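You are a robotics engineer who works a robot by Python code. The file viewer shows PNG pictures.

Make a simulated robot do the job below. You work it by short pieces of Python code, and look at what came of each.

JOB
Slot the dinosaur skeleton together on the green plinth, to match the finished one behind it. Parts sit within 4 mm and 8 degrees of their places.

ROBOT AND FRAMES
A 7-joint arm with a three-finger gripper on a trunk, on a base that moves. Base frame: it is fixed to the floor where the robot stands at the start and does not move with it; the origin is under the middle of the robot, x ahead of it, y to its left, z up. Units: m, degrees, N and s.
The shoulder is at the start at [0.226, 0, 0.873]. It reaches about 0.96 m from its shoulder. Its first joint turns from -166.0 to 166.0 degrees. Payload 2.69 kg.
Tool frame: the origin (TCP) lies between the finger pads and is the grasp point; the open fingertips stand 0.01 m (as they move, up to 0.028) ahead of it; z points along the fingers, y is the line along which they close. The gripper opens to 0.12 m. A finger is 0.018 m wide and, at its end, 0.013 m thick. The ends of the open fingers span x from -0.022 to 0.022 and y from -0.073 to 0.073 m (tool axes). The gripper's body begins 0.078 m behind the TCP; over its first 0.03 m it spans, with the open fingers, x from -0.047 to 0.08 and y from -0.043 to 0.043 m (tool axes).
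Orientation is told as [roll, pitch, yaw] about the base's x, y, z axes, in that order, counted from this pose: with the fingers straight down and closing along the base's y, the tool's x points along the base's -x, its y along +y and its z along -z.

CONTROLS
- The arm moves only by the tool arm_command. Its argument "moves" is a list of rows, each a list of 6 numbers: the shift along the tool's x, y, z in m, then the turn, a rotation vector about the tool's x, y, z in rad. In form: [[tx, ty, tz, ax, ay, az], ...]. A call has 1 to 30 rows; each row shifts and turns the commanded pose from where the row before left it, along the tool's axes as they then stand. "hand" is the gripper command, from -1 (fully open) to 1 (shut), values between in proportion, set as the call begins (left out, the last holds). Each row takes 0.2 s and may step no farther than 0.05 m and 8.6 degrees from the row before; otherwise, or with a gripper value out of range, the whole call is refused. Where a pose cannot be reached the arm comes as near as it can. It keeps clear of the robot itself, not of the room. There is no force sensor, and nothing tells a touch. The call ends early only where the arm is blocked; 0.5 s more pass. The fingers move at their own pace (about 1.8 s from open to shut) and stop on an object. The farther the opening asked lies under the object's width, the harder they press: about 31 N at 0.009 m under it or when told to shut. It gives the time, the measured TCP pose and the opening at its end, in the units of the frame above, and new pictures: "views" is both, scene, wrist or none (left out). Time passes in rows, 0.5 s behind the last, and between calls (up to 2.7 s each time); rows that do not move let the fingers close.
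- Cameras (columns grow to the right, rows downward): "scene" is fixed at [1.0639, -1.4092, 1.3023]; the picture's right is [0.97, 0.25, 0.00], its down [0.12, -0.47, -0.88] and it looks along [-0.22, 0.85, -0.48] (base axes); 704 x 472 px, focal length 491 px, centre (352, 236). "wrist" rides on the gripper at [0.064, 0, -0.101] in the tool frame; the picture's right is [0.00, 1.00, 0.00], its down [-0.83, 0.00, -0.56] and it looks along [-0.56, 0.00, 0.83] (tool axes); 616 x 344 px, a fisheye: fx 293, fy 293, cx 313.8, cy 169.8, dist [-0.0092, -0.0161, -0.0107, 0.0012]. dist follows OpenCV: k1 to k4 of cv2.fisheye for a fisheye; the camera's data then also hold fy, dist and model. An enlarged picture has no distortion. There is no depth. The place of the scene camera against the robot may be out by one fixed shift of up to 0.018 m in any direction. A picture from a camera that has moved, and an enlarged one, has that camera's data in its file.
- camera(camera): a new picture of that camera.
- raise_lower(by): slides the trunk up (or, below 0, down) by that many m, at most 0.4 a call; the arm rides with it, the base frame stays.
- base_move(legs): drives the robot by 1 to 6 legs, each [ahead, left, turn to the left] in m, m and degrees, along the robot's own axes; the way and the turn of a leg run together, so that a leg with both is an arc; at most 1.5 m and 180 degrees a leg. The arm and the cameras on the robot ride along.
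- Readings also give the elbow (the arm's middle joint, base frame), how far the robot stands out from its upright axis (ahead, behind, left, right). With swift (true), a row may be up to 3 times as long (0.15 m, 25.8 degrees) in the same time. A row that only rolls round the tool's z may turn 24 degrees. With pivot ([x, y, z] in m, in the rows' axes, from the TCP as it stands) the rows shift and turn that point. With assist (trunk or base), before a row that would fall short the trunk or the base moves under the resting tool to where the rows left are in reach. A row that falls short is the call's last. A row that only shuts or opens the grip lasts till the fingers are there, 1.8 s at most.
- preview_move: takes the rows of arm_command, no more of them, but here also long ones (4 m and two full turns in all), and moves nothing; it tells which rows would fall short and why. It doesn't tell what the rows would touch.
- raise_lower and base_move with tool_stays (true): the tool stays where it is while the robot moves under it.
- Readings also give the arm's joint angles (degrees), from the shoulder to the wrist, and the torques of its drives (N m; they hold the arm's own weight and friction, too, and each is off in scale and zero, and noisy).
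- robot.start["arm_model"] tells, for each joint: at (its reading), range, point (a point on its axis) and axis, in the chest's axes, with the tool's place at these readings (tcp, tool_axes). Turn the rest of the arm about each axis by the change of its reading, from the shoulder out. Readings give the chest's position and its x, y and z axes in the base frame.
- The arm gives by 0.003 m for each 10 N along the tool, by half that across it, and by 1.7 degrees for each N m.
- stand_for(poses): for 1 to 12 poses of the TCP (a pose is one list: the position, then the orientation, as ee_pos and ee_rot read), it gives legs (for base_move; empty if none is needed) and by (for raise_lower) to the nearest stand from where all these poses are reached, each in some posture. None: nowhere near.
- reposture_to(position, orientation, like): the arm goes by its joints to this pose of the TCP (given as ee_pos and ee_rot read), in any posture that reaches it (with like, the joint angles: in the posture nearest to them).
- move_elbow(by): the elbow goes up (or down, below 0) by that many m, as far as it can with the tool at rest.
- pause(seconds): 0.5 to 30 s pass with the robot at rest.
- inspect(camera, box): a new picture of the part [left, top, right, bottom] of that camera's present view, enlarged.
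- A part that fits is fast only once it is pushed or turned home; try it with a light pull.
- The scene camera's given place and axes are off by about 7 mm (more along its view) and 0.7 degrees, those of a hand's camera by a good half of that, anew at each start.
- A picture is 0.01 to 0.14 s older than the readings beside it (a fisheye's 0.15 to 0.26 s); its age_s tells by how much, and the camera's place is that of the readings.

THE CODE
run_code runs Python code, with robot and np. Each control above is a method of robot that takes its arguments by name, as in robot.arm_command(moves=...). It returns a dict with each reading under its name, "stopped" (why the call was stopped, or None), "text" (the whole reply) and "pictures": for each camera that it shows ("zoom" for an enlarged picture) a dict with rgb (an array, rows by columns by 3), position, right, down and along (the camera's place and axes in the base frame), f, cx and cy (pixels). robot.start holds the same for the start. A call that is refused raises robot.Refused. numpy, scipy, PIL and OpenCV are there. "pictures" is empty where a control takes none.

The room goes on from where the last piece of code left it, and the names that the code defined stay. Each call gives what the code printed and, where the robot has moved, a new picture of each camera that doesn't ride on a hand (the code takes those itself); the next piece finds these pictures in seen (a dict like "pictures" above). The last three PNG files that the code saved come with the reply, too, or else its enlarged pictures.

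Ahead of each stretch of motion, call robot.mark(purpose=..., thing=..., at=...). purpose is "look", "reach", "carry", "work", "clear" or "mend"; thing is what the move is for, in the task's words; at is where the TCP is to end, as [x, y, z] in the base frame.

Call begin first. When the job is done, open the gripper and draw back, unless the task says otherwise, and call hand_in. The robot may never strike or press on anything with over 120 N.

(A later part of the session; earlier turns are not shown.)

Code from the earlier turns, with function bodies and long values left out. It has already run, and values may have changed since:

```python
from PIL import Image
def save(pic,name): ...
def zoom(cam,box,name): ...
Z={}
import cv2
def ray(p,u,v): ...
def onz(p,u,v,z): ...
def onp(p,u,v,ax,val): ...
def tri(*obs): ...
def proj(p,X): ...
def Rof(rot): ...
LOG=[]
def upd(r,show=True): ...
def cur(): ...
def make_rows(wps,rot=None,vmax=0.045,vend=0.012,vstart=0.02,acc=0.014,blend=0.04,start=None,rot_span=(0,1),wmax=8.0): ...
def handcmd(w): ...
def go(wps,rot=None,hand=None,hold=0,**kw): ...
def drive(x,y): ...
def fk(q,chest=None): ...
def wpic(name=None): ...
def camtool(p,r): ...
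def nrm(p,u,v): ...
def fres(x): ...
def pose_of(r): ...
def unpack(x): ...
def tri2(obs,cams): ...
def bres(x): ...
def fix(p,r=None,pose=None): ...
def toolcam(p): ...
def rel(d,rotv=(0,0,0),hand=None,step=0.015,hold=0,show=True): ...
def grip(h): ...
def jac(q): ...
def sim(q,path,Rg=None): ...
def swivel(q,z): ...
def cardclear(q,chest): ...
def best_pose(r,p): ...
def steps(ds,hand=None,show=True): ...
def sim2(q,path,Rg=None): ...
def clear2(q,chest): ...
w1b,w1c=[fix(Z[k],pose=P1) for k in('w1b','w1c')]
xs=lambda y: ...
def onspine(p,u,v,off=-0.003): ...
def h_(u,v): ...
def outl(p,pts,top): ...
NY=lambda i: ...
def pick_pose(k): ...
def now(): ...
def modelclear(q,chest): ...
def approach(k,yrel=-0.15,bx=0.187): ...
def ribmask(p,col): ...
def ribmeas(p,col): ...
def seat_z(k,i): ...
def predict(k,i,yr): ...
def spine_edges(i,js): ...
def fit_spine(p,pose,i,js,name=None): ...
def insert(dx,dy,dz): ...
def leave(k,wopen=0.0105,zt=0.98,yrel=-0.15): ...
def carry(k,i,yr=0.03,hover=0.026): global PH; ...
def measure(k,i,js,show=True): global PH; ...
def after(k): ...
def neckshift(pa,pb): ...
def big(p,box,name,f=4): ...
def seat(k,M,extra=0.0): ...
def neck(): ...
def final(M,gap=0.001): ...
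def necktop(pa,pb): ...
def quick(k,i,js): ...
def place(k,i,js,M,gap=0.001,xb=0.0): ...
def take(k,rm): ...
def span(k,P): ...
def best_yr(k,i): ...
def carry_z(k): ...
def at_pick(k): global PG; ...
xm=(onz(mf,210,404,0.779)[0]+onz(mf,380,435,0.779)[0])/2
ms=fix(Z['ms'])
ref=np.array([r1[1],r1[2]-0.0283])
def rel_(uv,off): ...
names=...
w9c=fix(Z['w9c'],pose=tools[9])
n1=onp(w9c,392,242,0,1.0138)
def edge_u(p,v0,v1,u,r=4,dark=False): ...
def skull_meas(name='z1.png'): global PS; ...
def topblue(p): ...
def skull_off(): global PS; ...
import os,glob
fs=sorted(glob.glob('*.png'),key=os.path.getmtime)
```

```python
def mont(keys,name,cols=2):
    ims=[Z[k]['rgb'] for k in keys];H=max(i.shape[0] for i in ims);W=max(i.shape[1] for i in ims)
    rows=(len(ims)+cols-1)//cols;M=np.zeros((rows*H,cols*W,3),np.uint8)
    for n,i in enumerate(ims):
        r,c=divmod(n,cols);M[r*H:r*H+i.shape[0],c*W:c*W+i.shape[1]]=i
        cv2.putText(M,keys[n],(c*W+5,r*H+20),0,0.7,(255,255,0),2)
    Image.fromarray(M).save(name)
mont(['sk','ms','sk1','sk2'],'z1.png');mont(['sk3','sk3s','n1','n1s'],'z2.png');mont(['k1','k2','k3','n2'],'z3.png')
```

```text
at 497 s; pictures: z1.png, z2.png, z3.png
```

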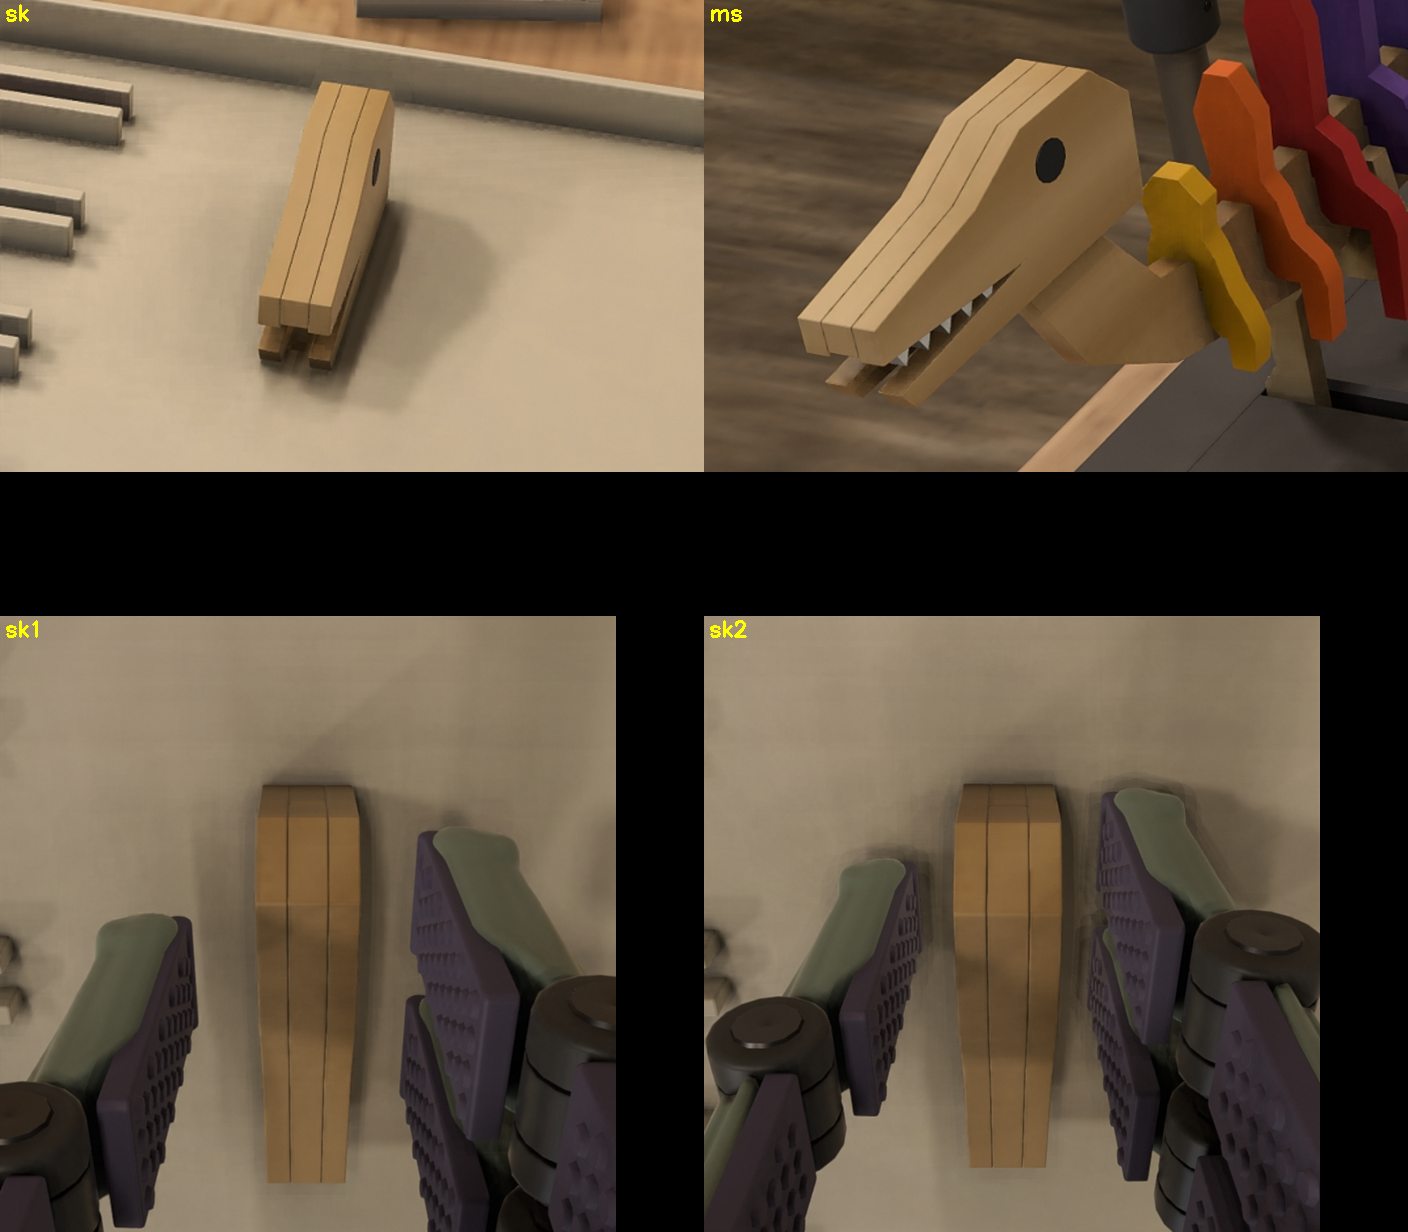

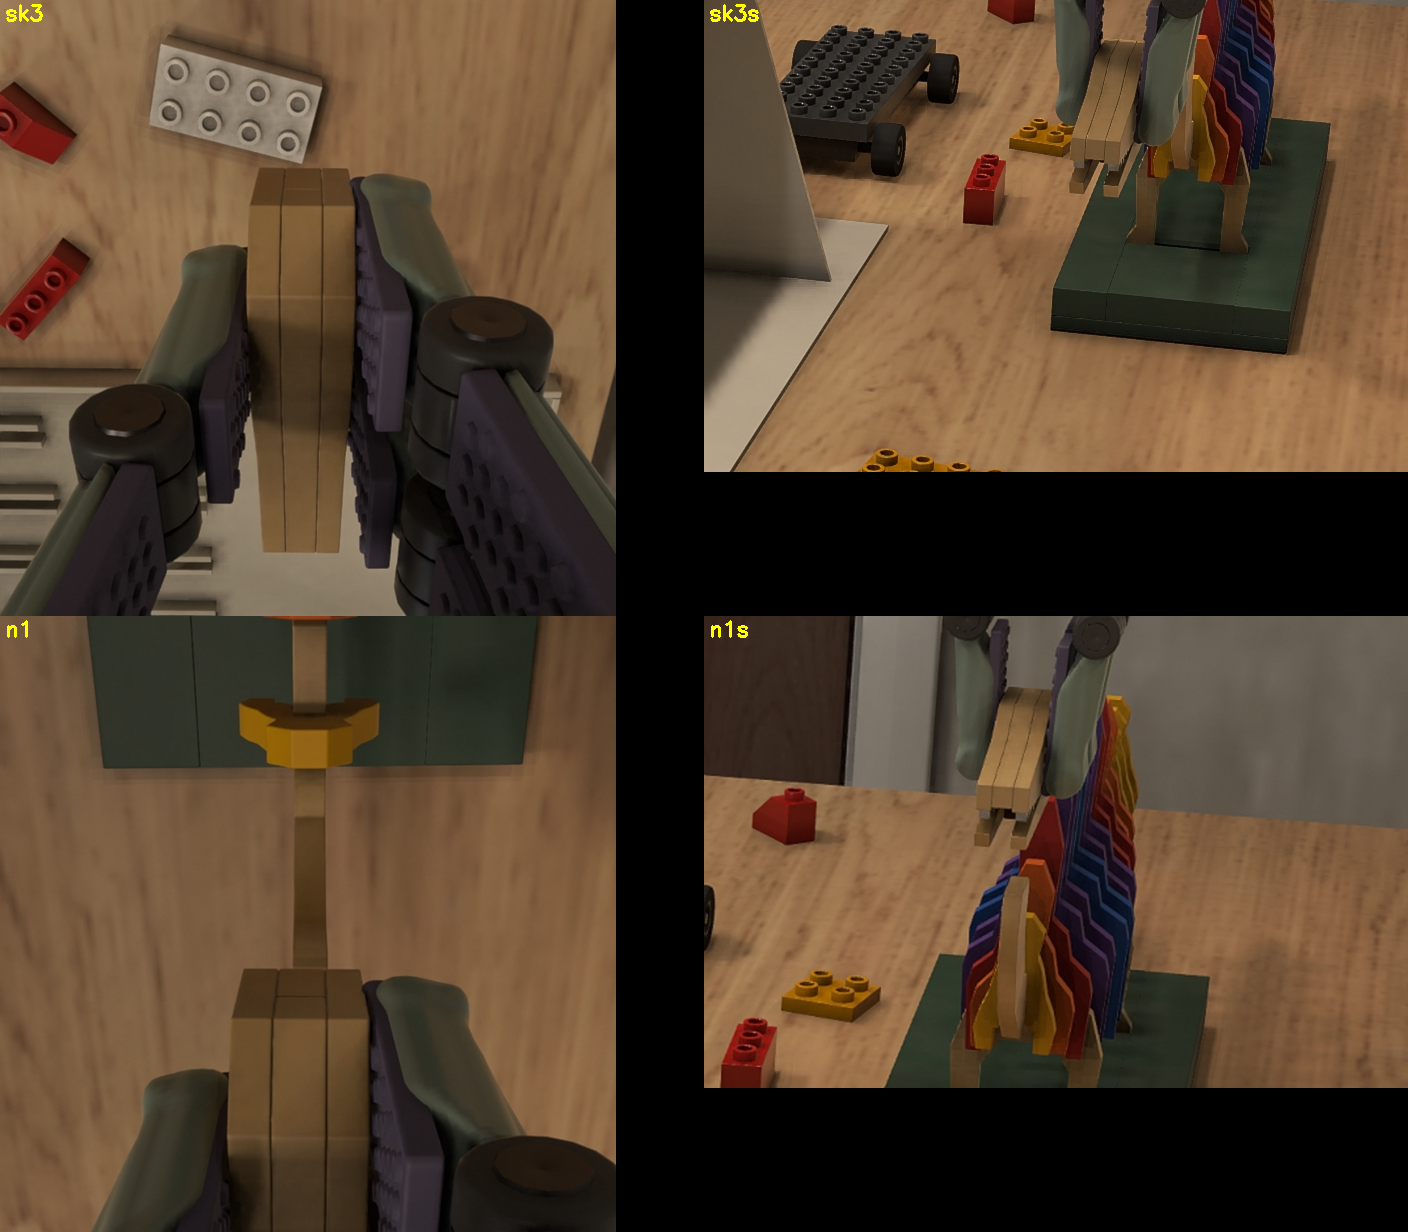

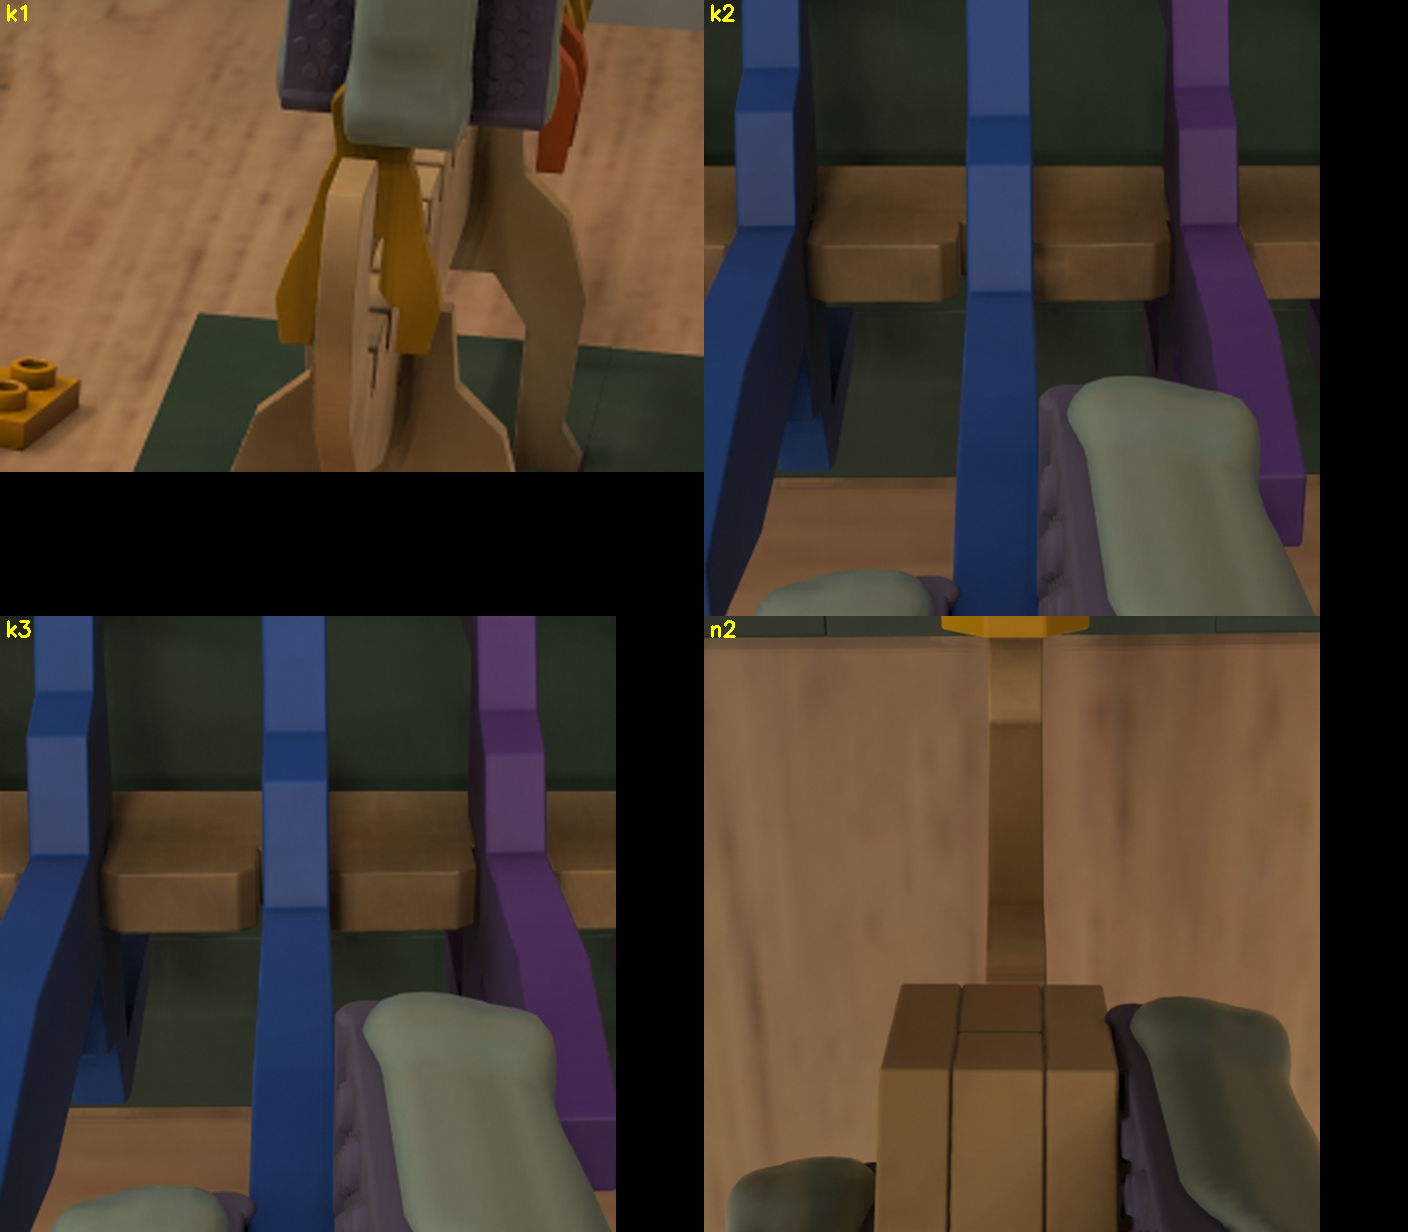

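```python
def mont2(keys,name,cols=4,s=0.55):
    ims=[cv2.resize(Z[k]['rgb'],None,fx=s,fy=s,interpolation=cv2.INTER_AREA) for k in keys];H=max(i.shape[0] for i in ims);W=max(i.shape[1] for i in ims)
    rows=(len(ims)+cols-1)//cols;M=np.zeros((rows*H,cols*W,3),np.uint8)
    for n,i in enumerate(ims):
        r,c=divmod(n,cols);M[r*H:r*H+i.shape[0],c*W:c*W+i.shape[1]]=i
        cv2.putText(M,keys[n],(c*W+5,r*H+20),0,0.7,(255,255,0),2)
    Image.fromarray(M).save(name)
mont2(['wf1','wf2','wd','wd2','w1a','w1b','w1c','w1d','w1e','w1f','w1g','w1h','w2a','w3a','w9a','w9b'],'z1.png')
mont2(['w9c','w9d','w10p','w10a','w11a','w11b','w12a','w13a','w14a','w14b','w15a','w15b','w16p','w16a','w17a','w18a'],'z2.png')
mont2(['w18b','w19a','w19b','w20a','w20b','w21a','w21b','g1','g2','p1','p2','c2','s1','s2','s3','m_a'],'z3.png')
```

```text
at 497 s; pictures: z1.png, z2.png, z3.png
```

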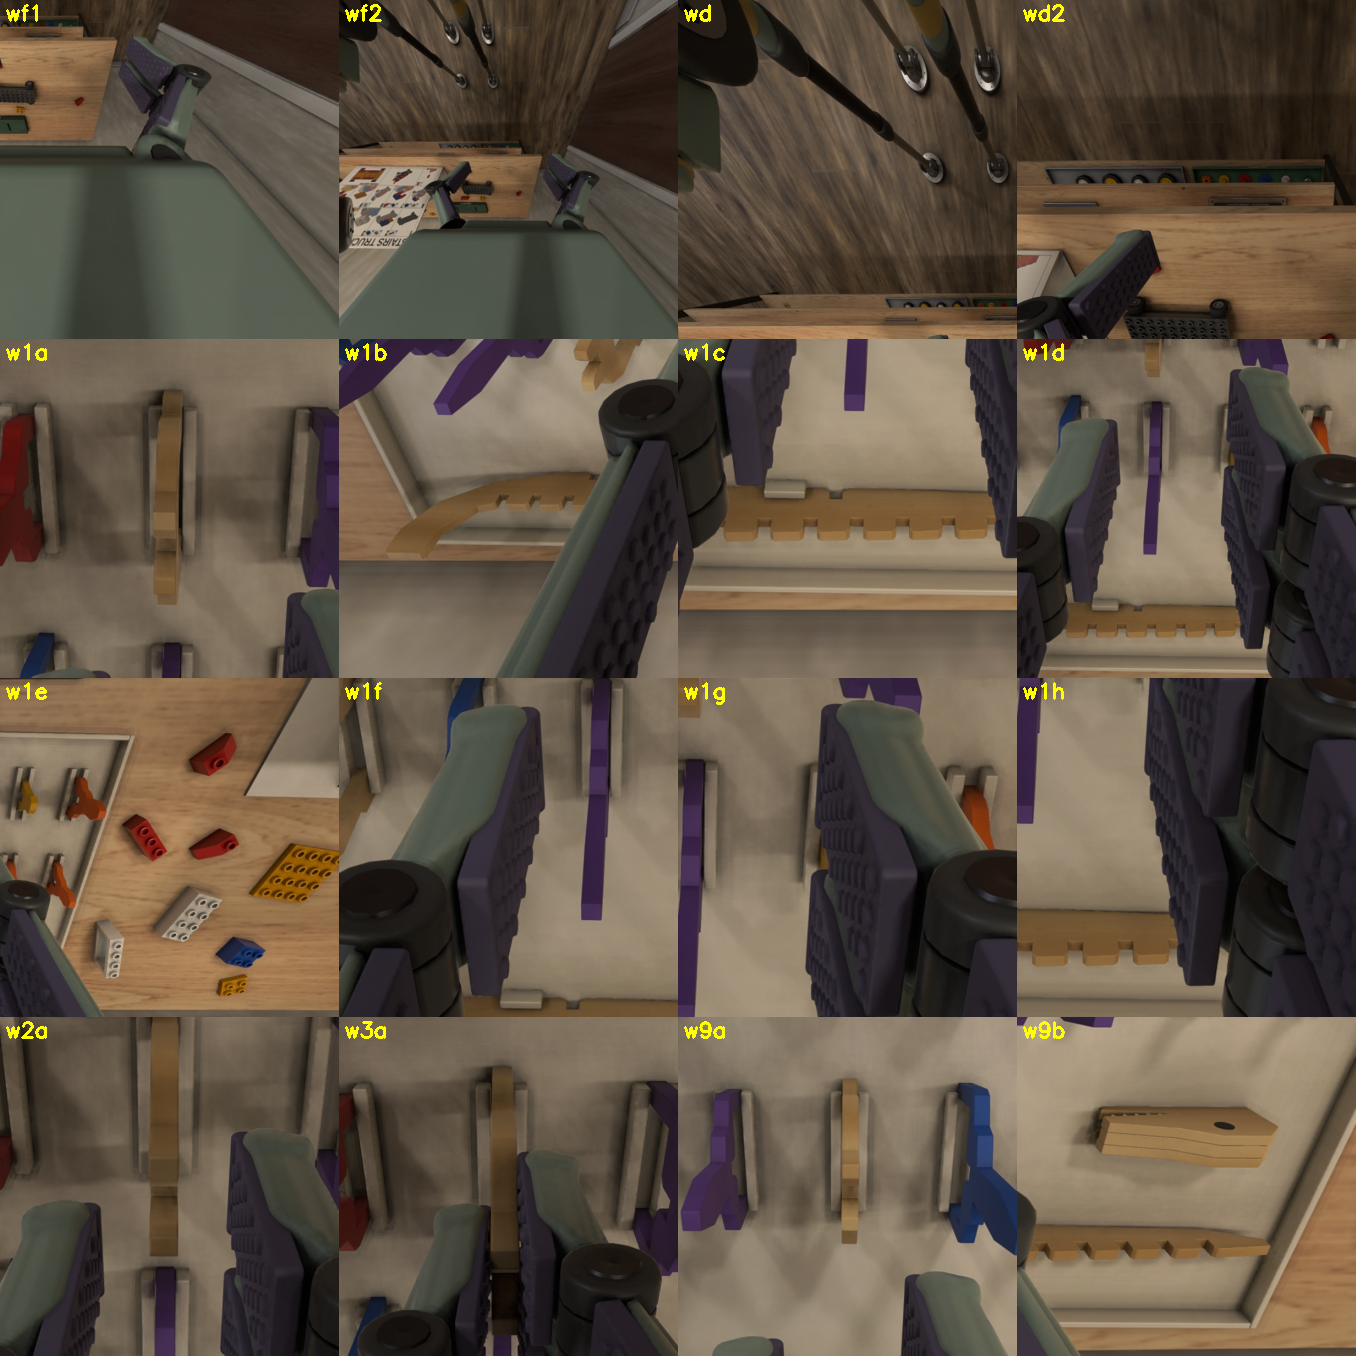

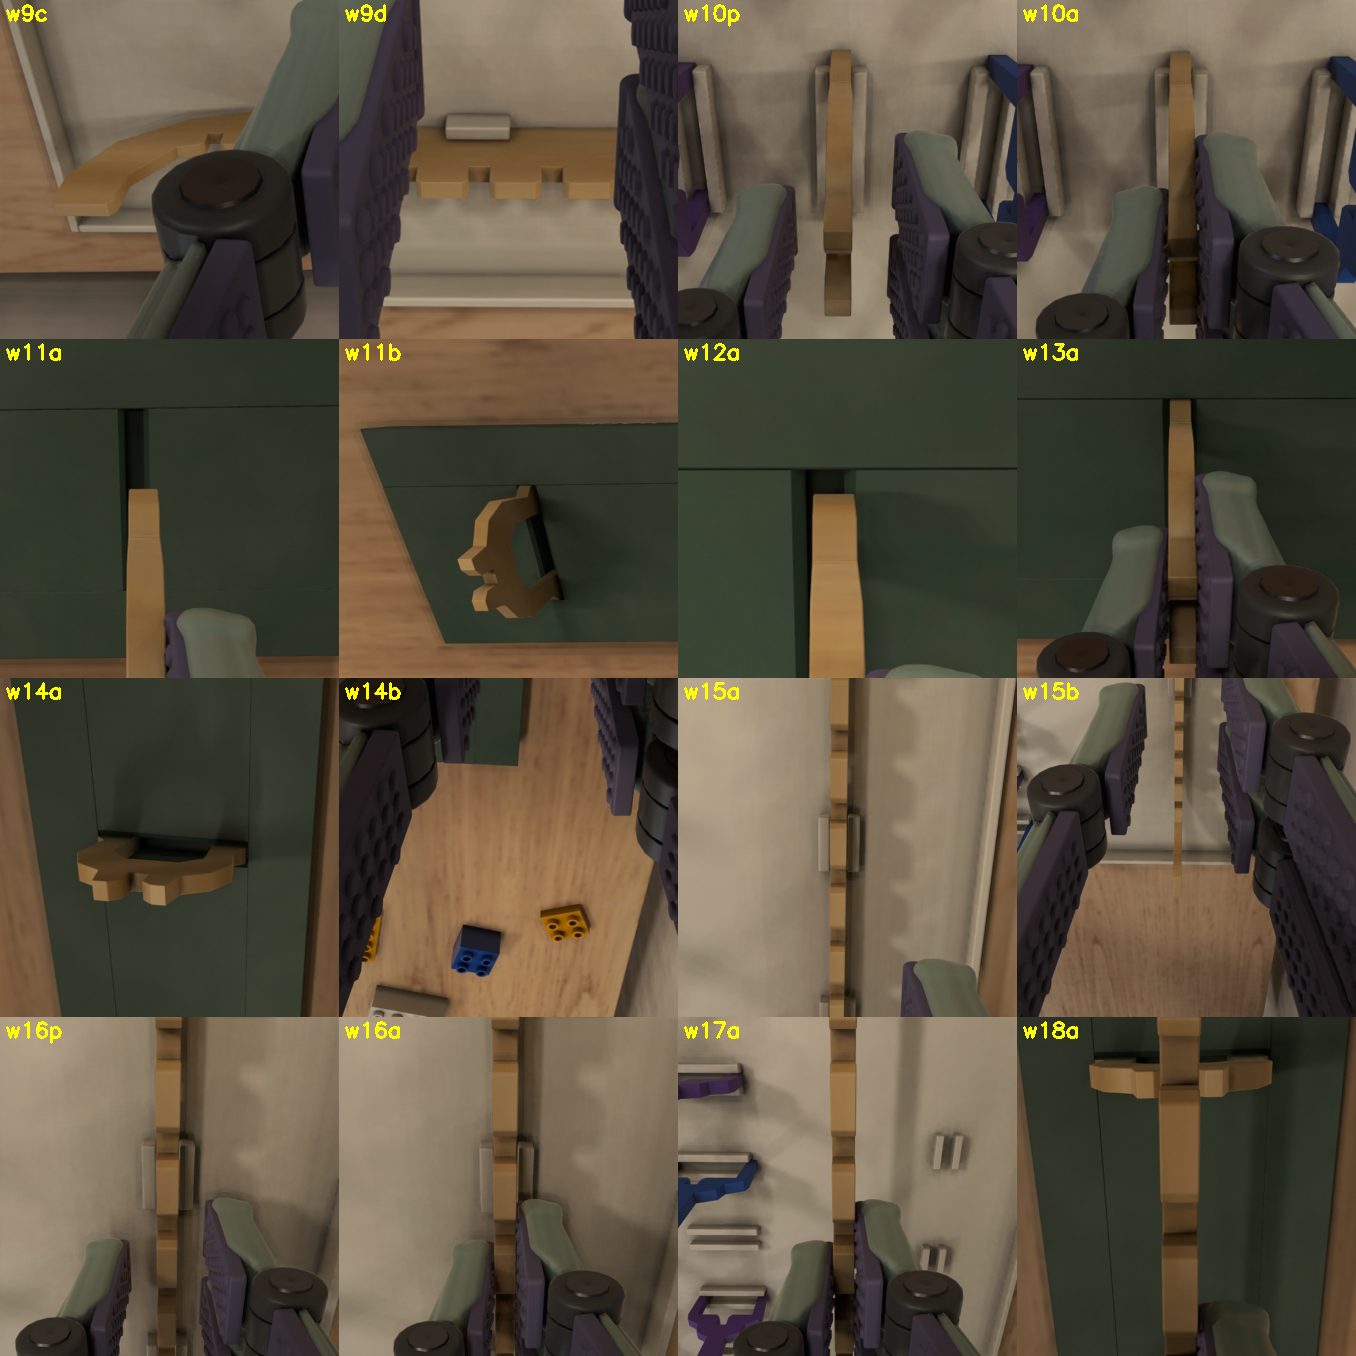

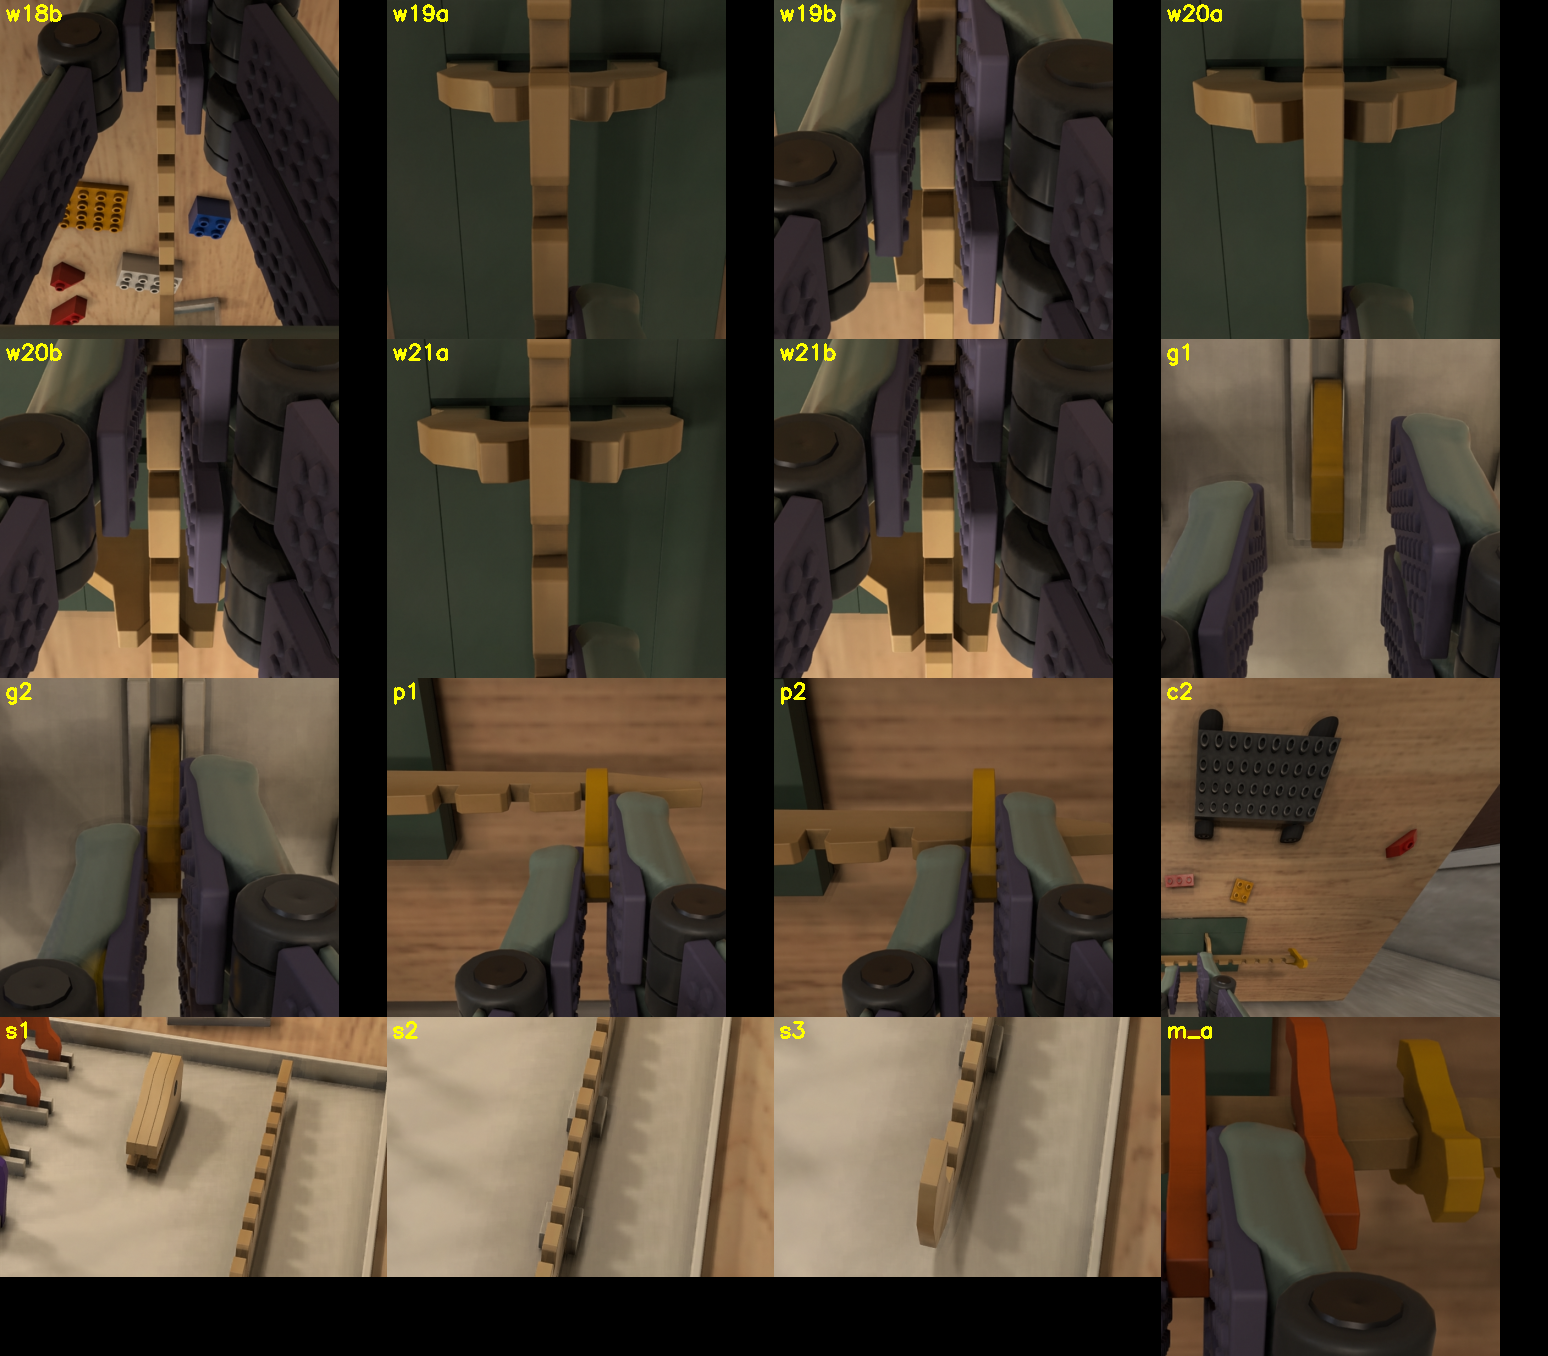

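```python
mont(['w1b','w9c','p','q'],'z1.png')
print(n1 if not isinstance(n1,dict) else 'dict', names, rel_, ref)
print(LOG[-3:] if isinstance(LOG,list) else None and 0)
```

```text
[ 1.0138 -0.9743  0.788 ] {'snout_top': (172, 333), 'snout_bot': (177, 366), 'brow1': (272, 211), 'brow2': (315, 131), 'crown_back': (384, 70), 'back_up': (425, 91), 'back_low': (438, 200), 'jaw_tip': (213, 407), 'eye': (347, 160), 'mouth': (317, 264)} <function rel_ at 0x7f92e8b02160> [-0.8992  0.854 ]
[{'stopped': None, 'time': 495.4, 'ee_pos': [0.9507, -0.1612, 0.9416], 'ee_rot': [-0.2, -0.2, -89.6], 'grip_width': 0.0163, 'joint angles': [39.1, 110.4, -88.2, 88.0, -69.7, 92.7, -40.6], 'joint torques': [0.47, 19.96, 9.95, -3.28, -0.12, 0.05, -0.13], 'elbow': [0.6927, -0.414, 1.1477], "joints allow a turn about the tool's z of": [220.0, -130.0], 'trunk travel left (down, up)': [-0.6, 0.013], 'robot x, y, heading': [0.1834, -0.2288, -0.2], 'stands out': [0.819, 0.306, 0.306, 0.306], 'chest position': [0.3108, -0.2284, 1.0233], 'chest axes': [[1.0, 0.0017, 0.0], [-0.0017, 1.0, 0.0], [0.0, 0.0, 1.0]]}, {'stopped': None, 'time': 496.1, 'ee_pos': [0.9506, -0.1612, 0.9411], 'ee_rot': [-0.2, -0.2, -89.6], 'grip_width': 0.0163, 'joint angles': [39.1, 110.4, -88.2, 88.0, -69.8, 92.6, -40.6], 'joint torques': [0.45, 18.82, 9.55, -3.49, -0.09, 0.16, -0.14], 'elbow': [0.6927, -0.414, 1.1477], "joints allow a turn about the tool's z of": [220.0, -130.0], 'trunk travel left (down, up)': [-0.6, 0.013], 'robot x, y, heading': [0.1834, -0.2288, -0.2], 'stands out': [0.819, 0.306, 0.306, 0.306], 'chest position': [0.3107, -0.2284, 1.0234], 'chest axes': [[1.0, 0.0017, 0.0001], [-0.0017, 1.0, 0.0], [-0.0001, 0.0, 1.0]]}, {'stopped': None, 'time': 496.9, 'ee_pos': [0.9503, -0.1605, 0.94], 'ee_rot': [0.0, -0.1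, -89.7], 'grip_width': 0.0163, 'joint angles': [39.1, 110.3, -88.3, 88.1, -69.9, 92.5, -40.5], 'joint torques': [0.28, 18.71, 9.38, -3.4, -0.03, 0.03, -0.17], 'elbow': [0.697, -0.4127, 1.15], "joints allow a turn about the tool's z of": [220.0, -130.0], 'trunk travel left (down, up)': [-0.6, 0.013], 'robot x, y, heading': [0.1834, -0.2288, -0.2], 'stands out': [0.819, 0.306, 0.306, 0.306], 'chest position': [0.3107, -0.2284, 1.0233], 'chest axes': [[1.0, 0.0017, 0.0002], [-0.0017, 1.0, 0.0], [-0.0002, 0.0, 1.0]]}]
at 497 s; pictures: z1.png
```

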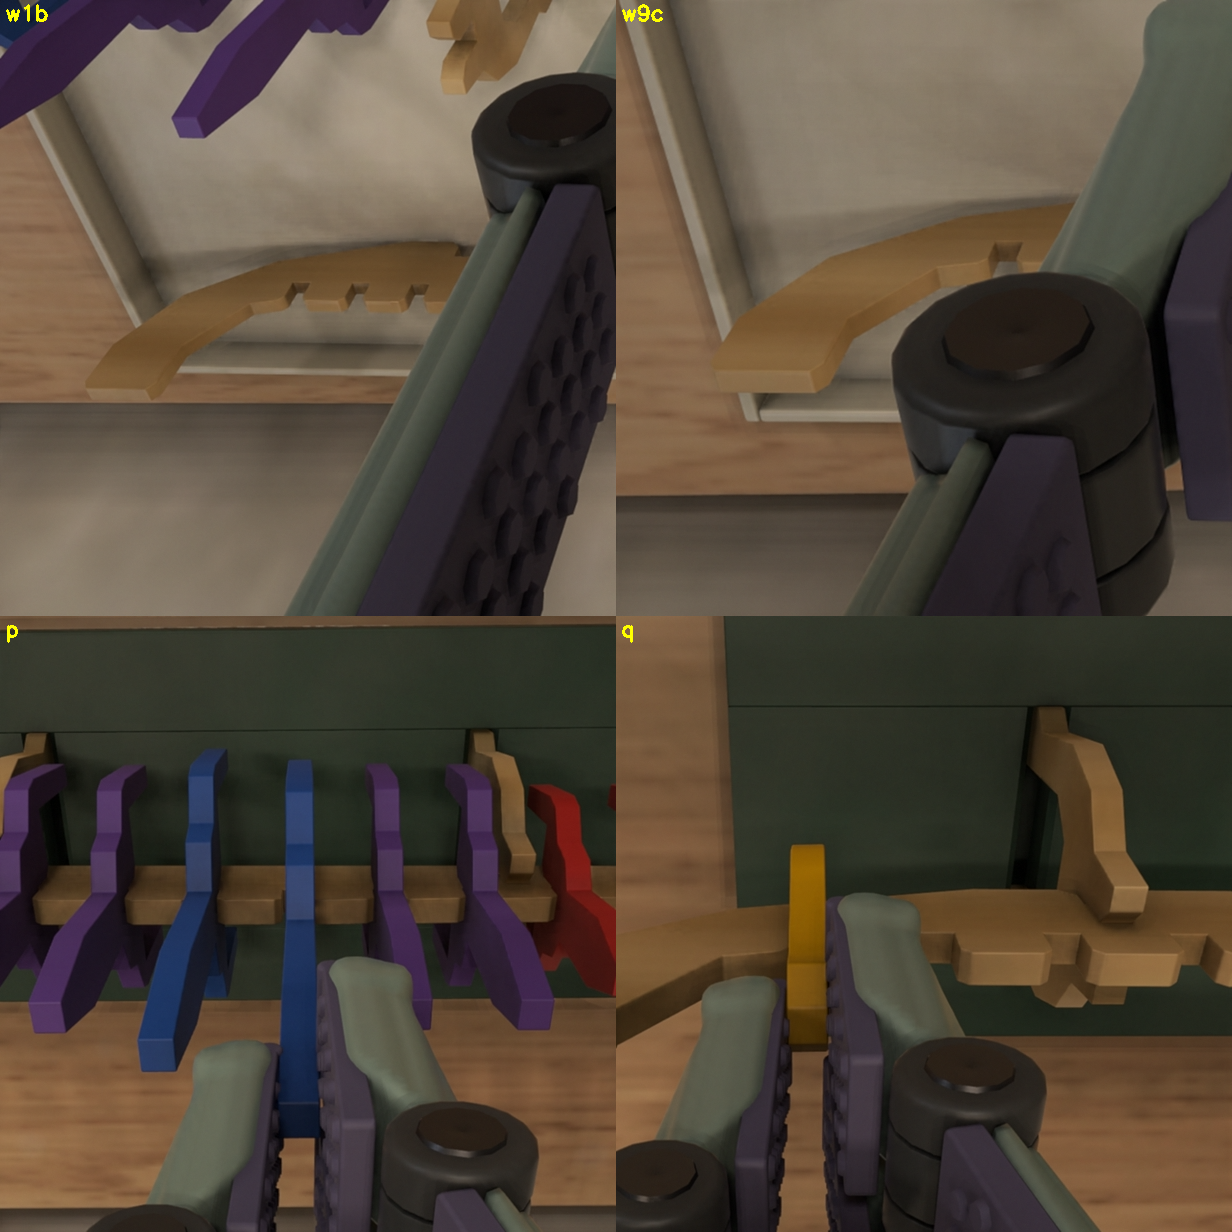

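```python
def rect(p,xf_,y0,z0,yr=(-110,20),zr=(-20,85),s=6):
    ys_=np.arange(yr[0],yr[1],1/s);zs_=np.arange(zr[1],zr[0],-1/s);Y,Zz=np.meshgrid(ys_,zs_)
    Yw=y0+Y/1000;X=np.stack([xf_(Yw)+0*Yw,Yw,z0+Zz/1000],-1).reshape(-1,3)
    uv=proj(p,X).reshape(Y.shape+(2,)).astype(np.float32)
    im=cv2.remap(np.asarray(p['rgb']),uv[...,0],uv[...,1],cv2.INTER_CUBIC)
    im=np.clip(im.astype(float)*1.4,0,255).astype(np.uint8)
    for y in range(yr[0],yr[1],10):
        u=int((y-yr[0])*s);im[::4,u]=(255,255,255);cv2.putText(im,str(y),(u+2,12),0,0.4,(255,255,0),1)
    for z in range(zr[0],zr[1],10):
        v=int((zr[1]-z)*s)
        if v<im.shape[0]:im[v,::4]=(255,255,255);cv2.putText(im,str(z),(2,v-2),0,0.4,(255,255,0),1)
    return im
A_=rect(w1b,lambda y:xs(y)-0.003,-0.9743,0.788);B_=rect(w9c,lambda y:xs(y)-0.003,-0.9743,0.788)
C_=rect(ms,lambda y:xm+0.0085,ref[0],ref[1]);D_=rect(ms,lambda y:xm+0.003,ref[0],ref[1])
Image.fromarray(np.vstack([np.hstack([A_,B_]),np.hstack([C_,D_])])).save('z1.png')
```

```text
at 497 s; pictures: z1.png
```

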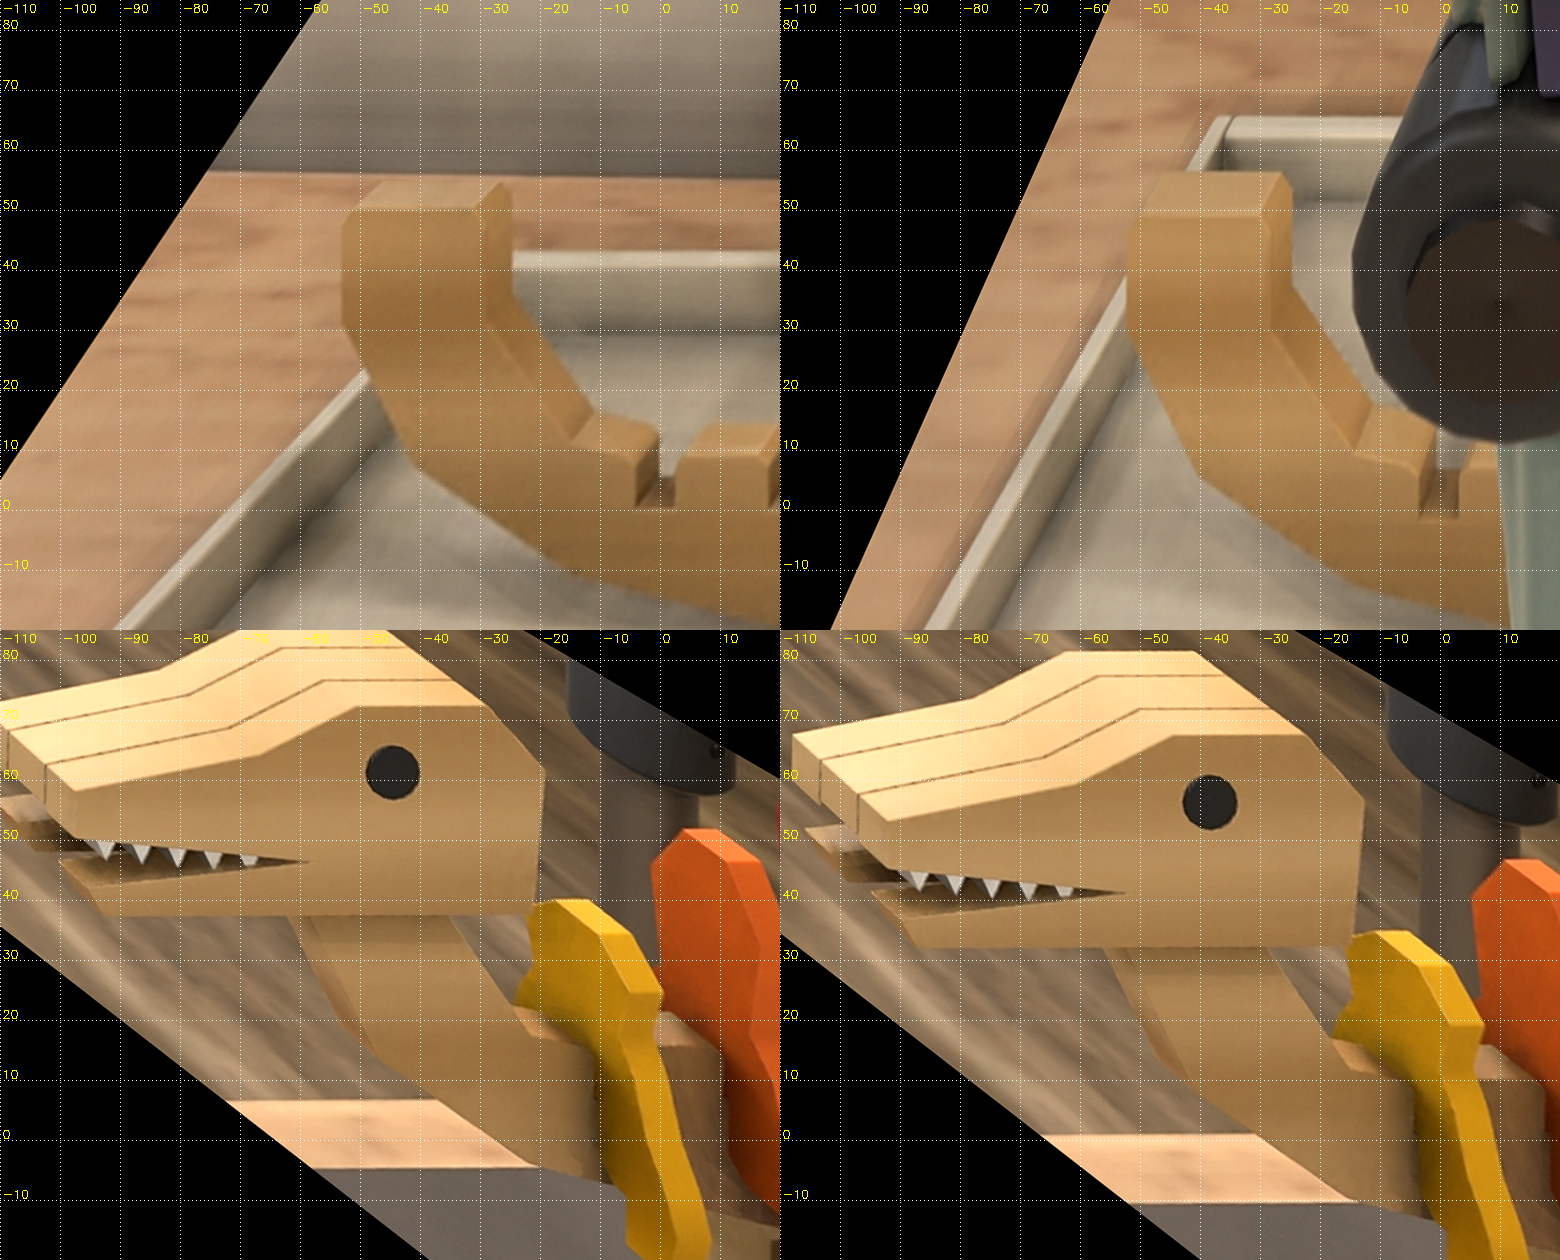

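```python
PS,_=now()
for k,b in dict(f1=[262,0,365,103],f2=[262,70,365,173],f3=[262,150,365,253],f4=[262,241,365,344]).items():
    Z[k]=robot.inspect(camera='wrist',box=b)['pictures']['zoom']
Z['f5']=robot.inspect(camera='scene',box=[412,130,456,160])['pictures']['zoom']
mont(['f1','f2','f3','f4'],'z1.png');Image.fromarray(np.clip(Z['f5']['rgb']*1.5,0,255).astype(np.uint8)).resize((1408,944),Image.BICUBIC).save('z2.png')
print(PS)
```

```text
(array([ 0.9501, -0.1608,  0.9401]), array([[-0.006 ,  1.    , -0.0007],
       [ 1.    ,  0.006 , -0.0025],
       [-0.0025, -0.0007, -1.    ]]))
at 497 s; pictures: z1.png, z2.png
```

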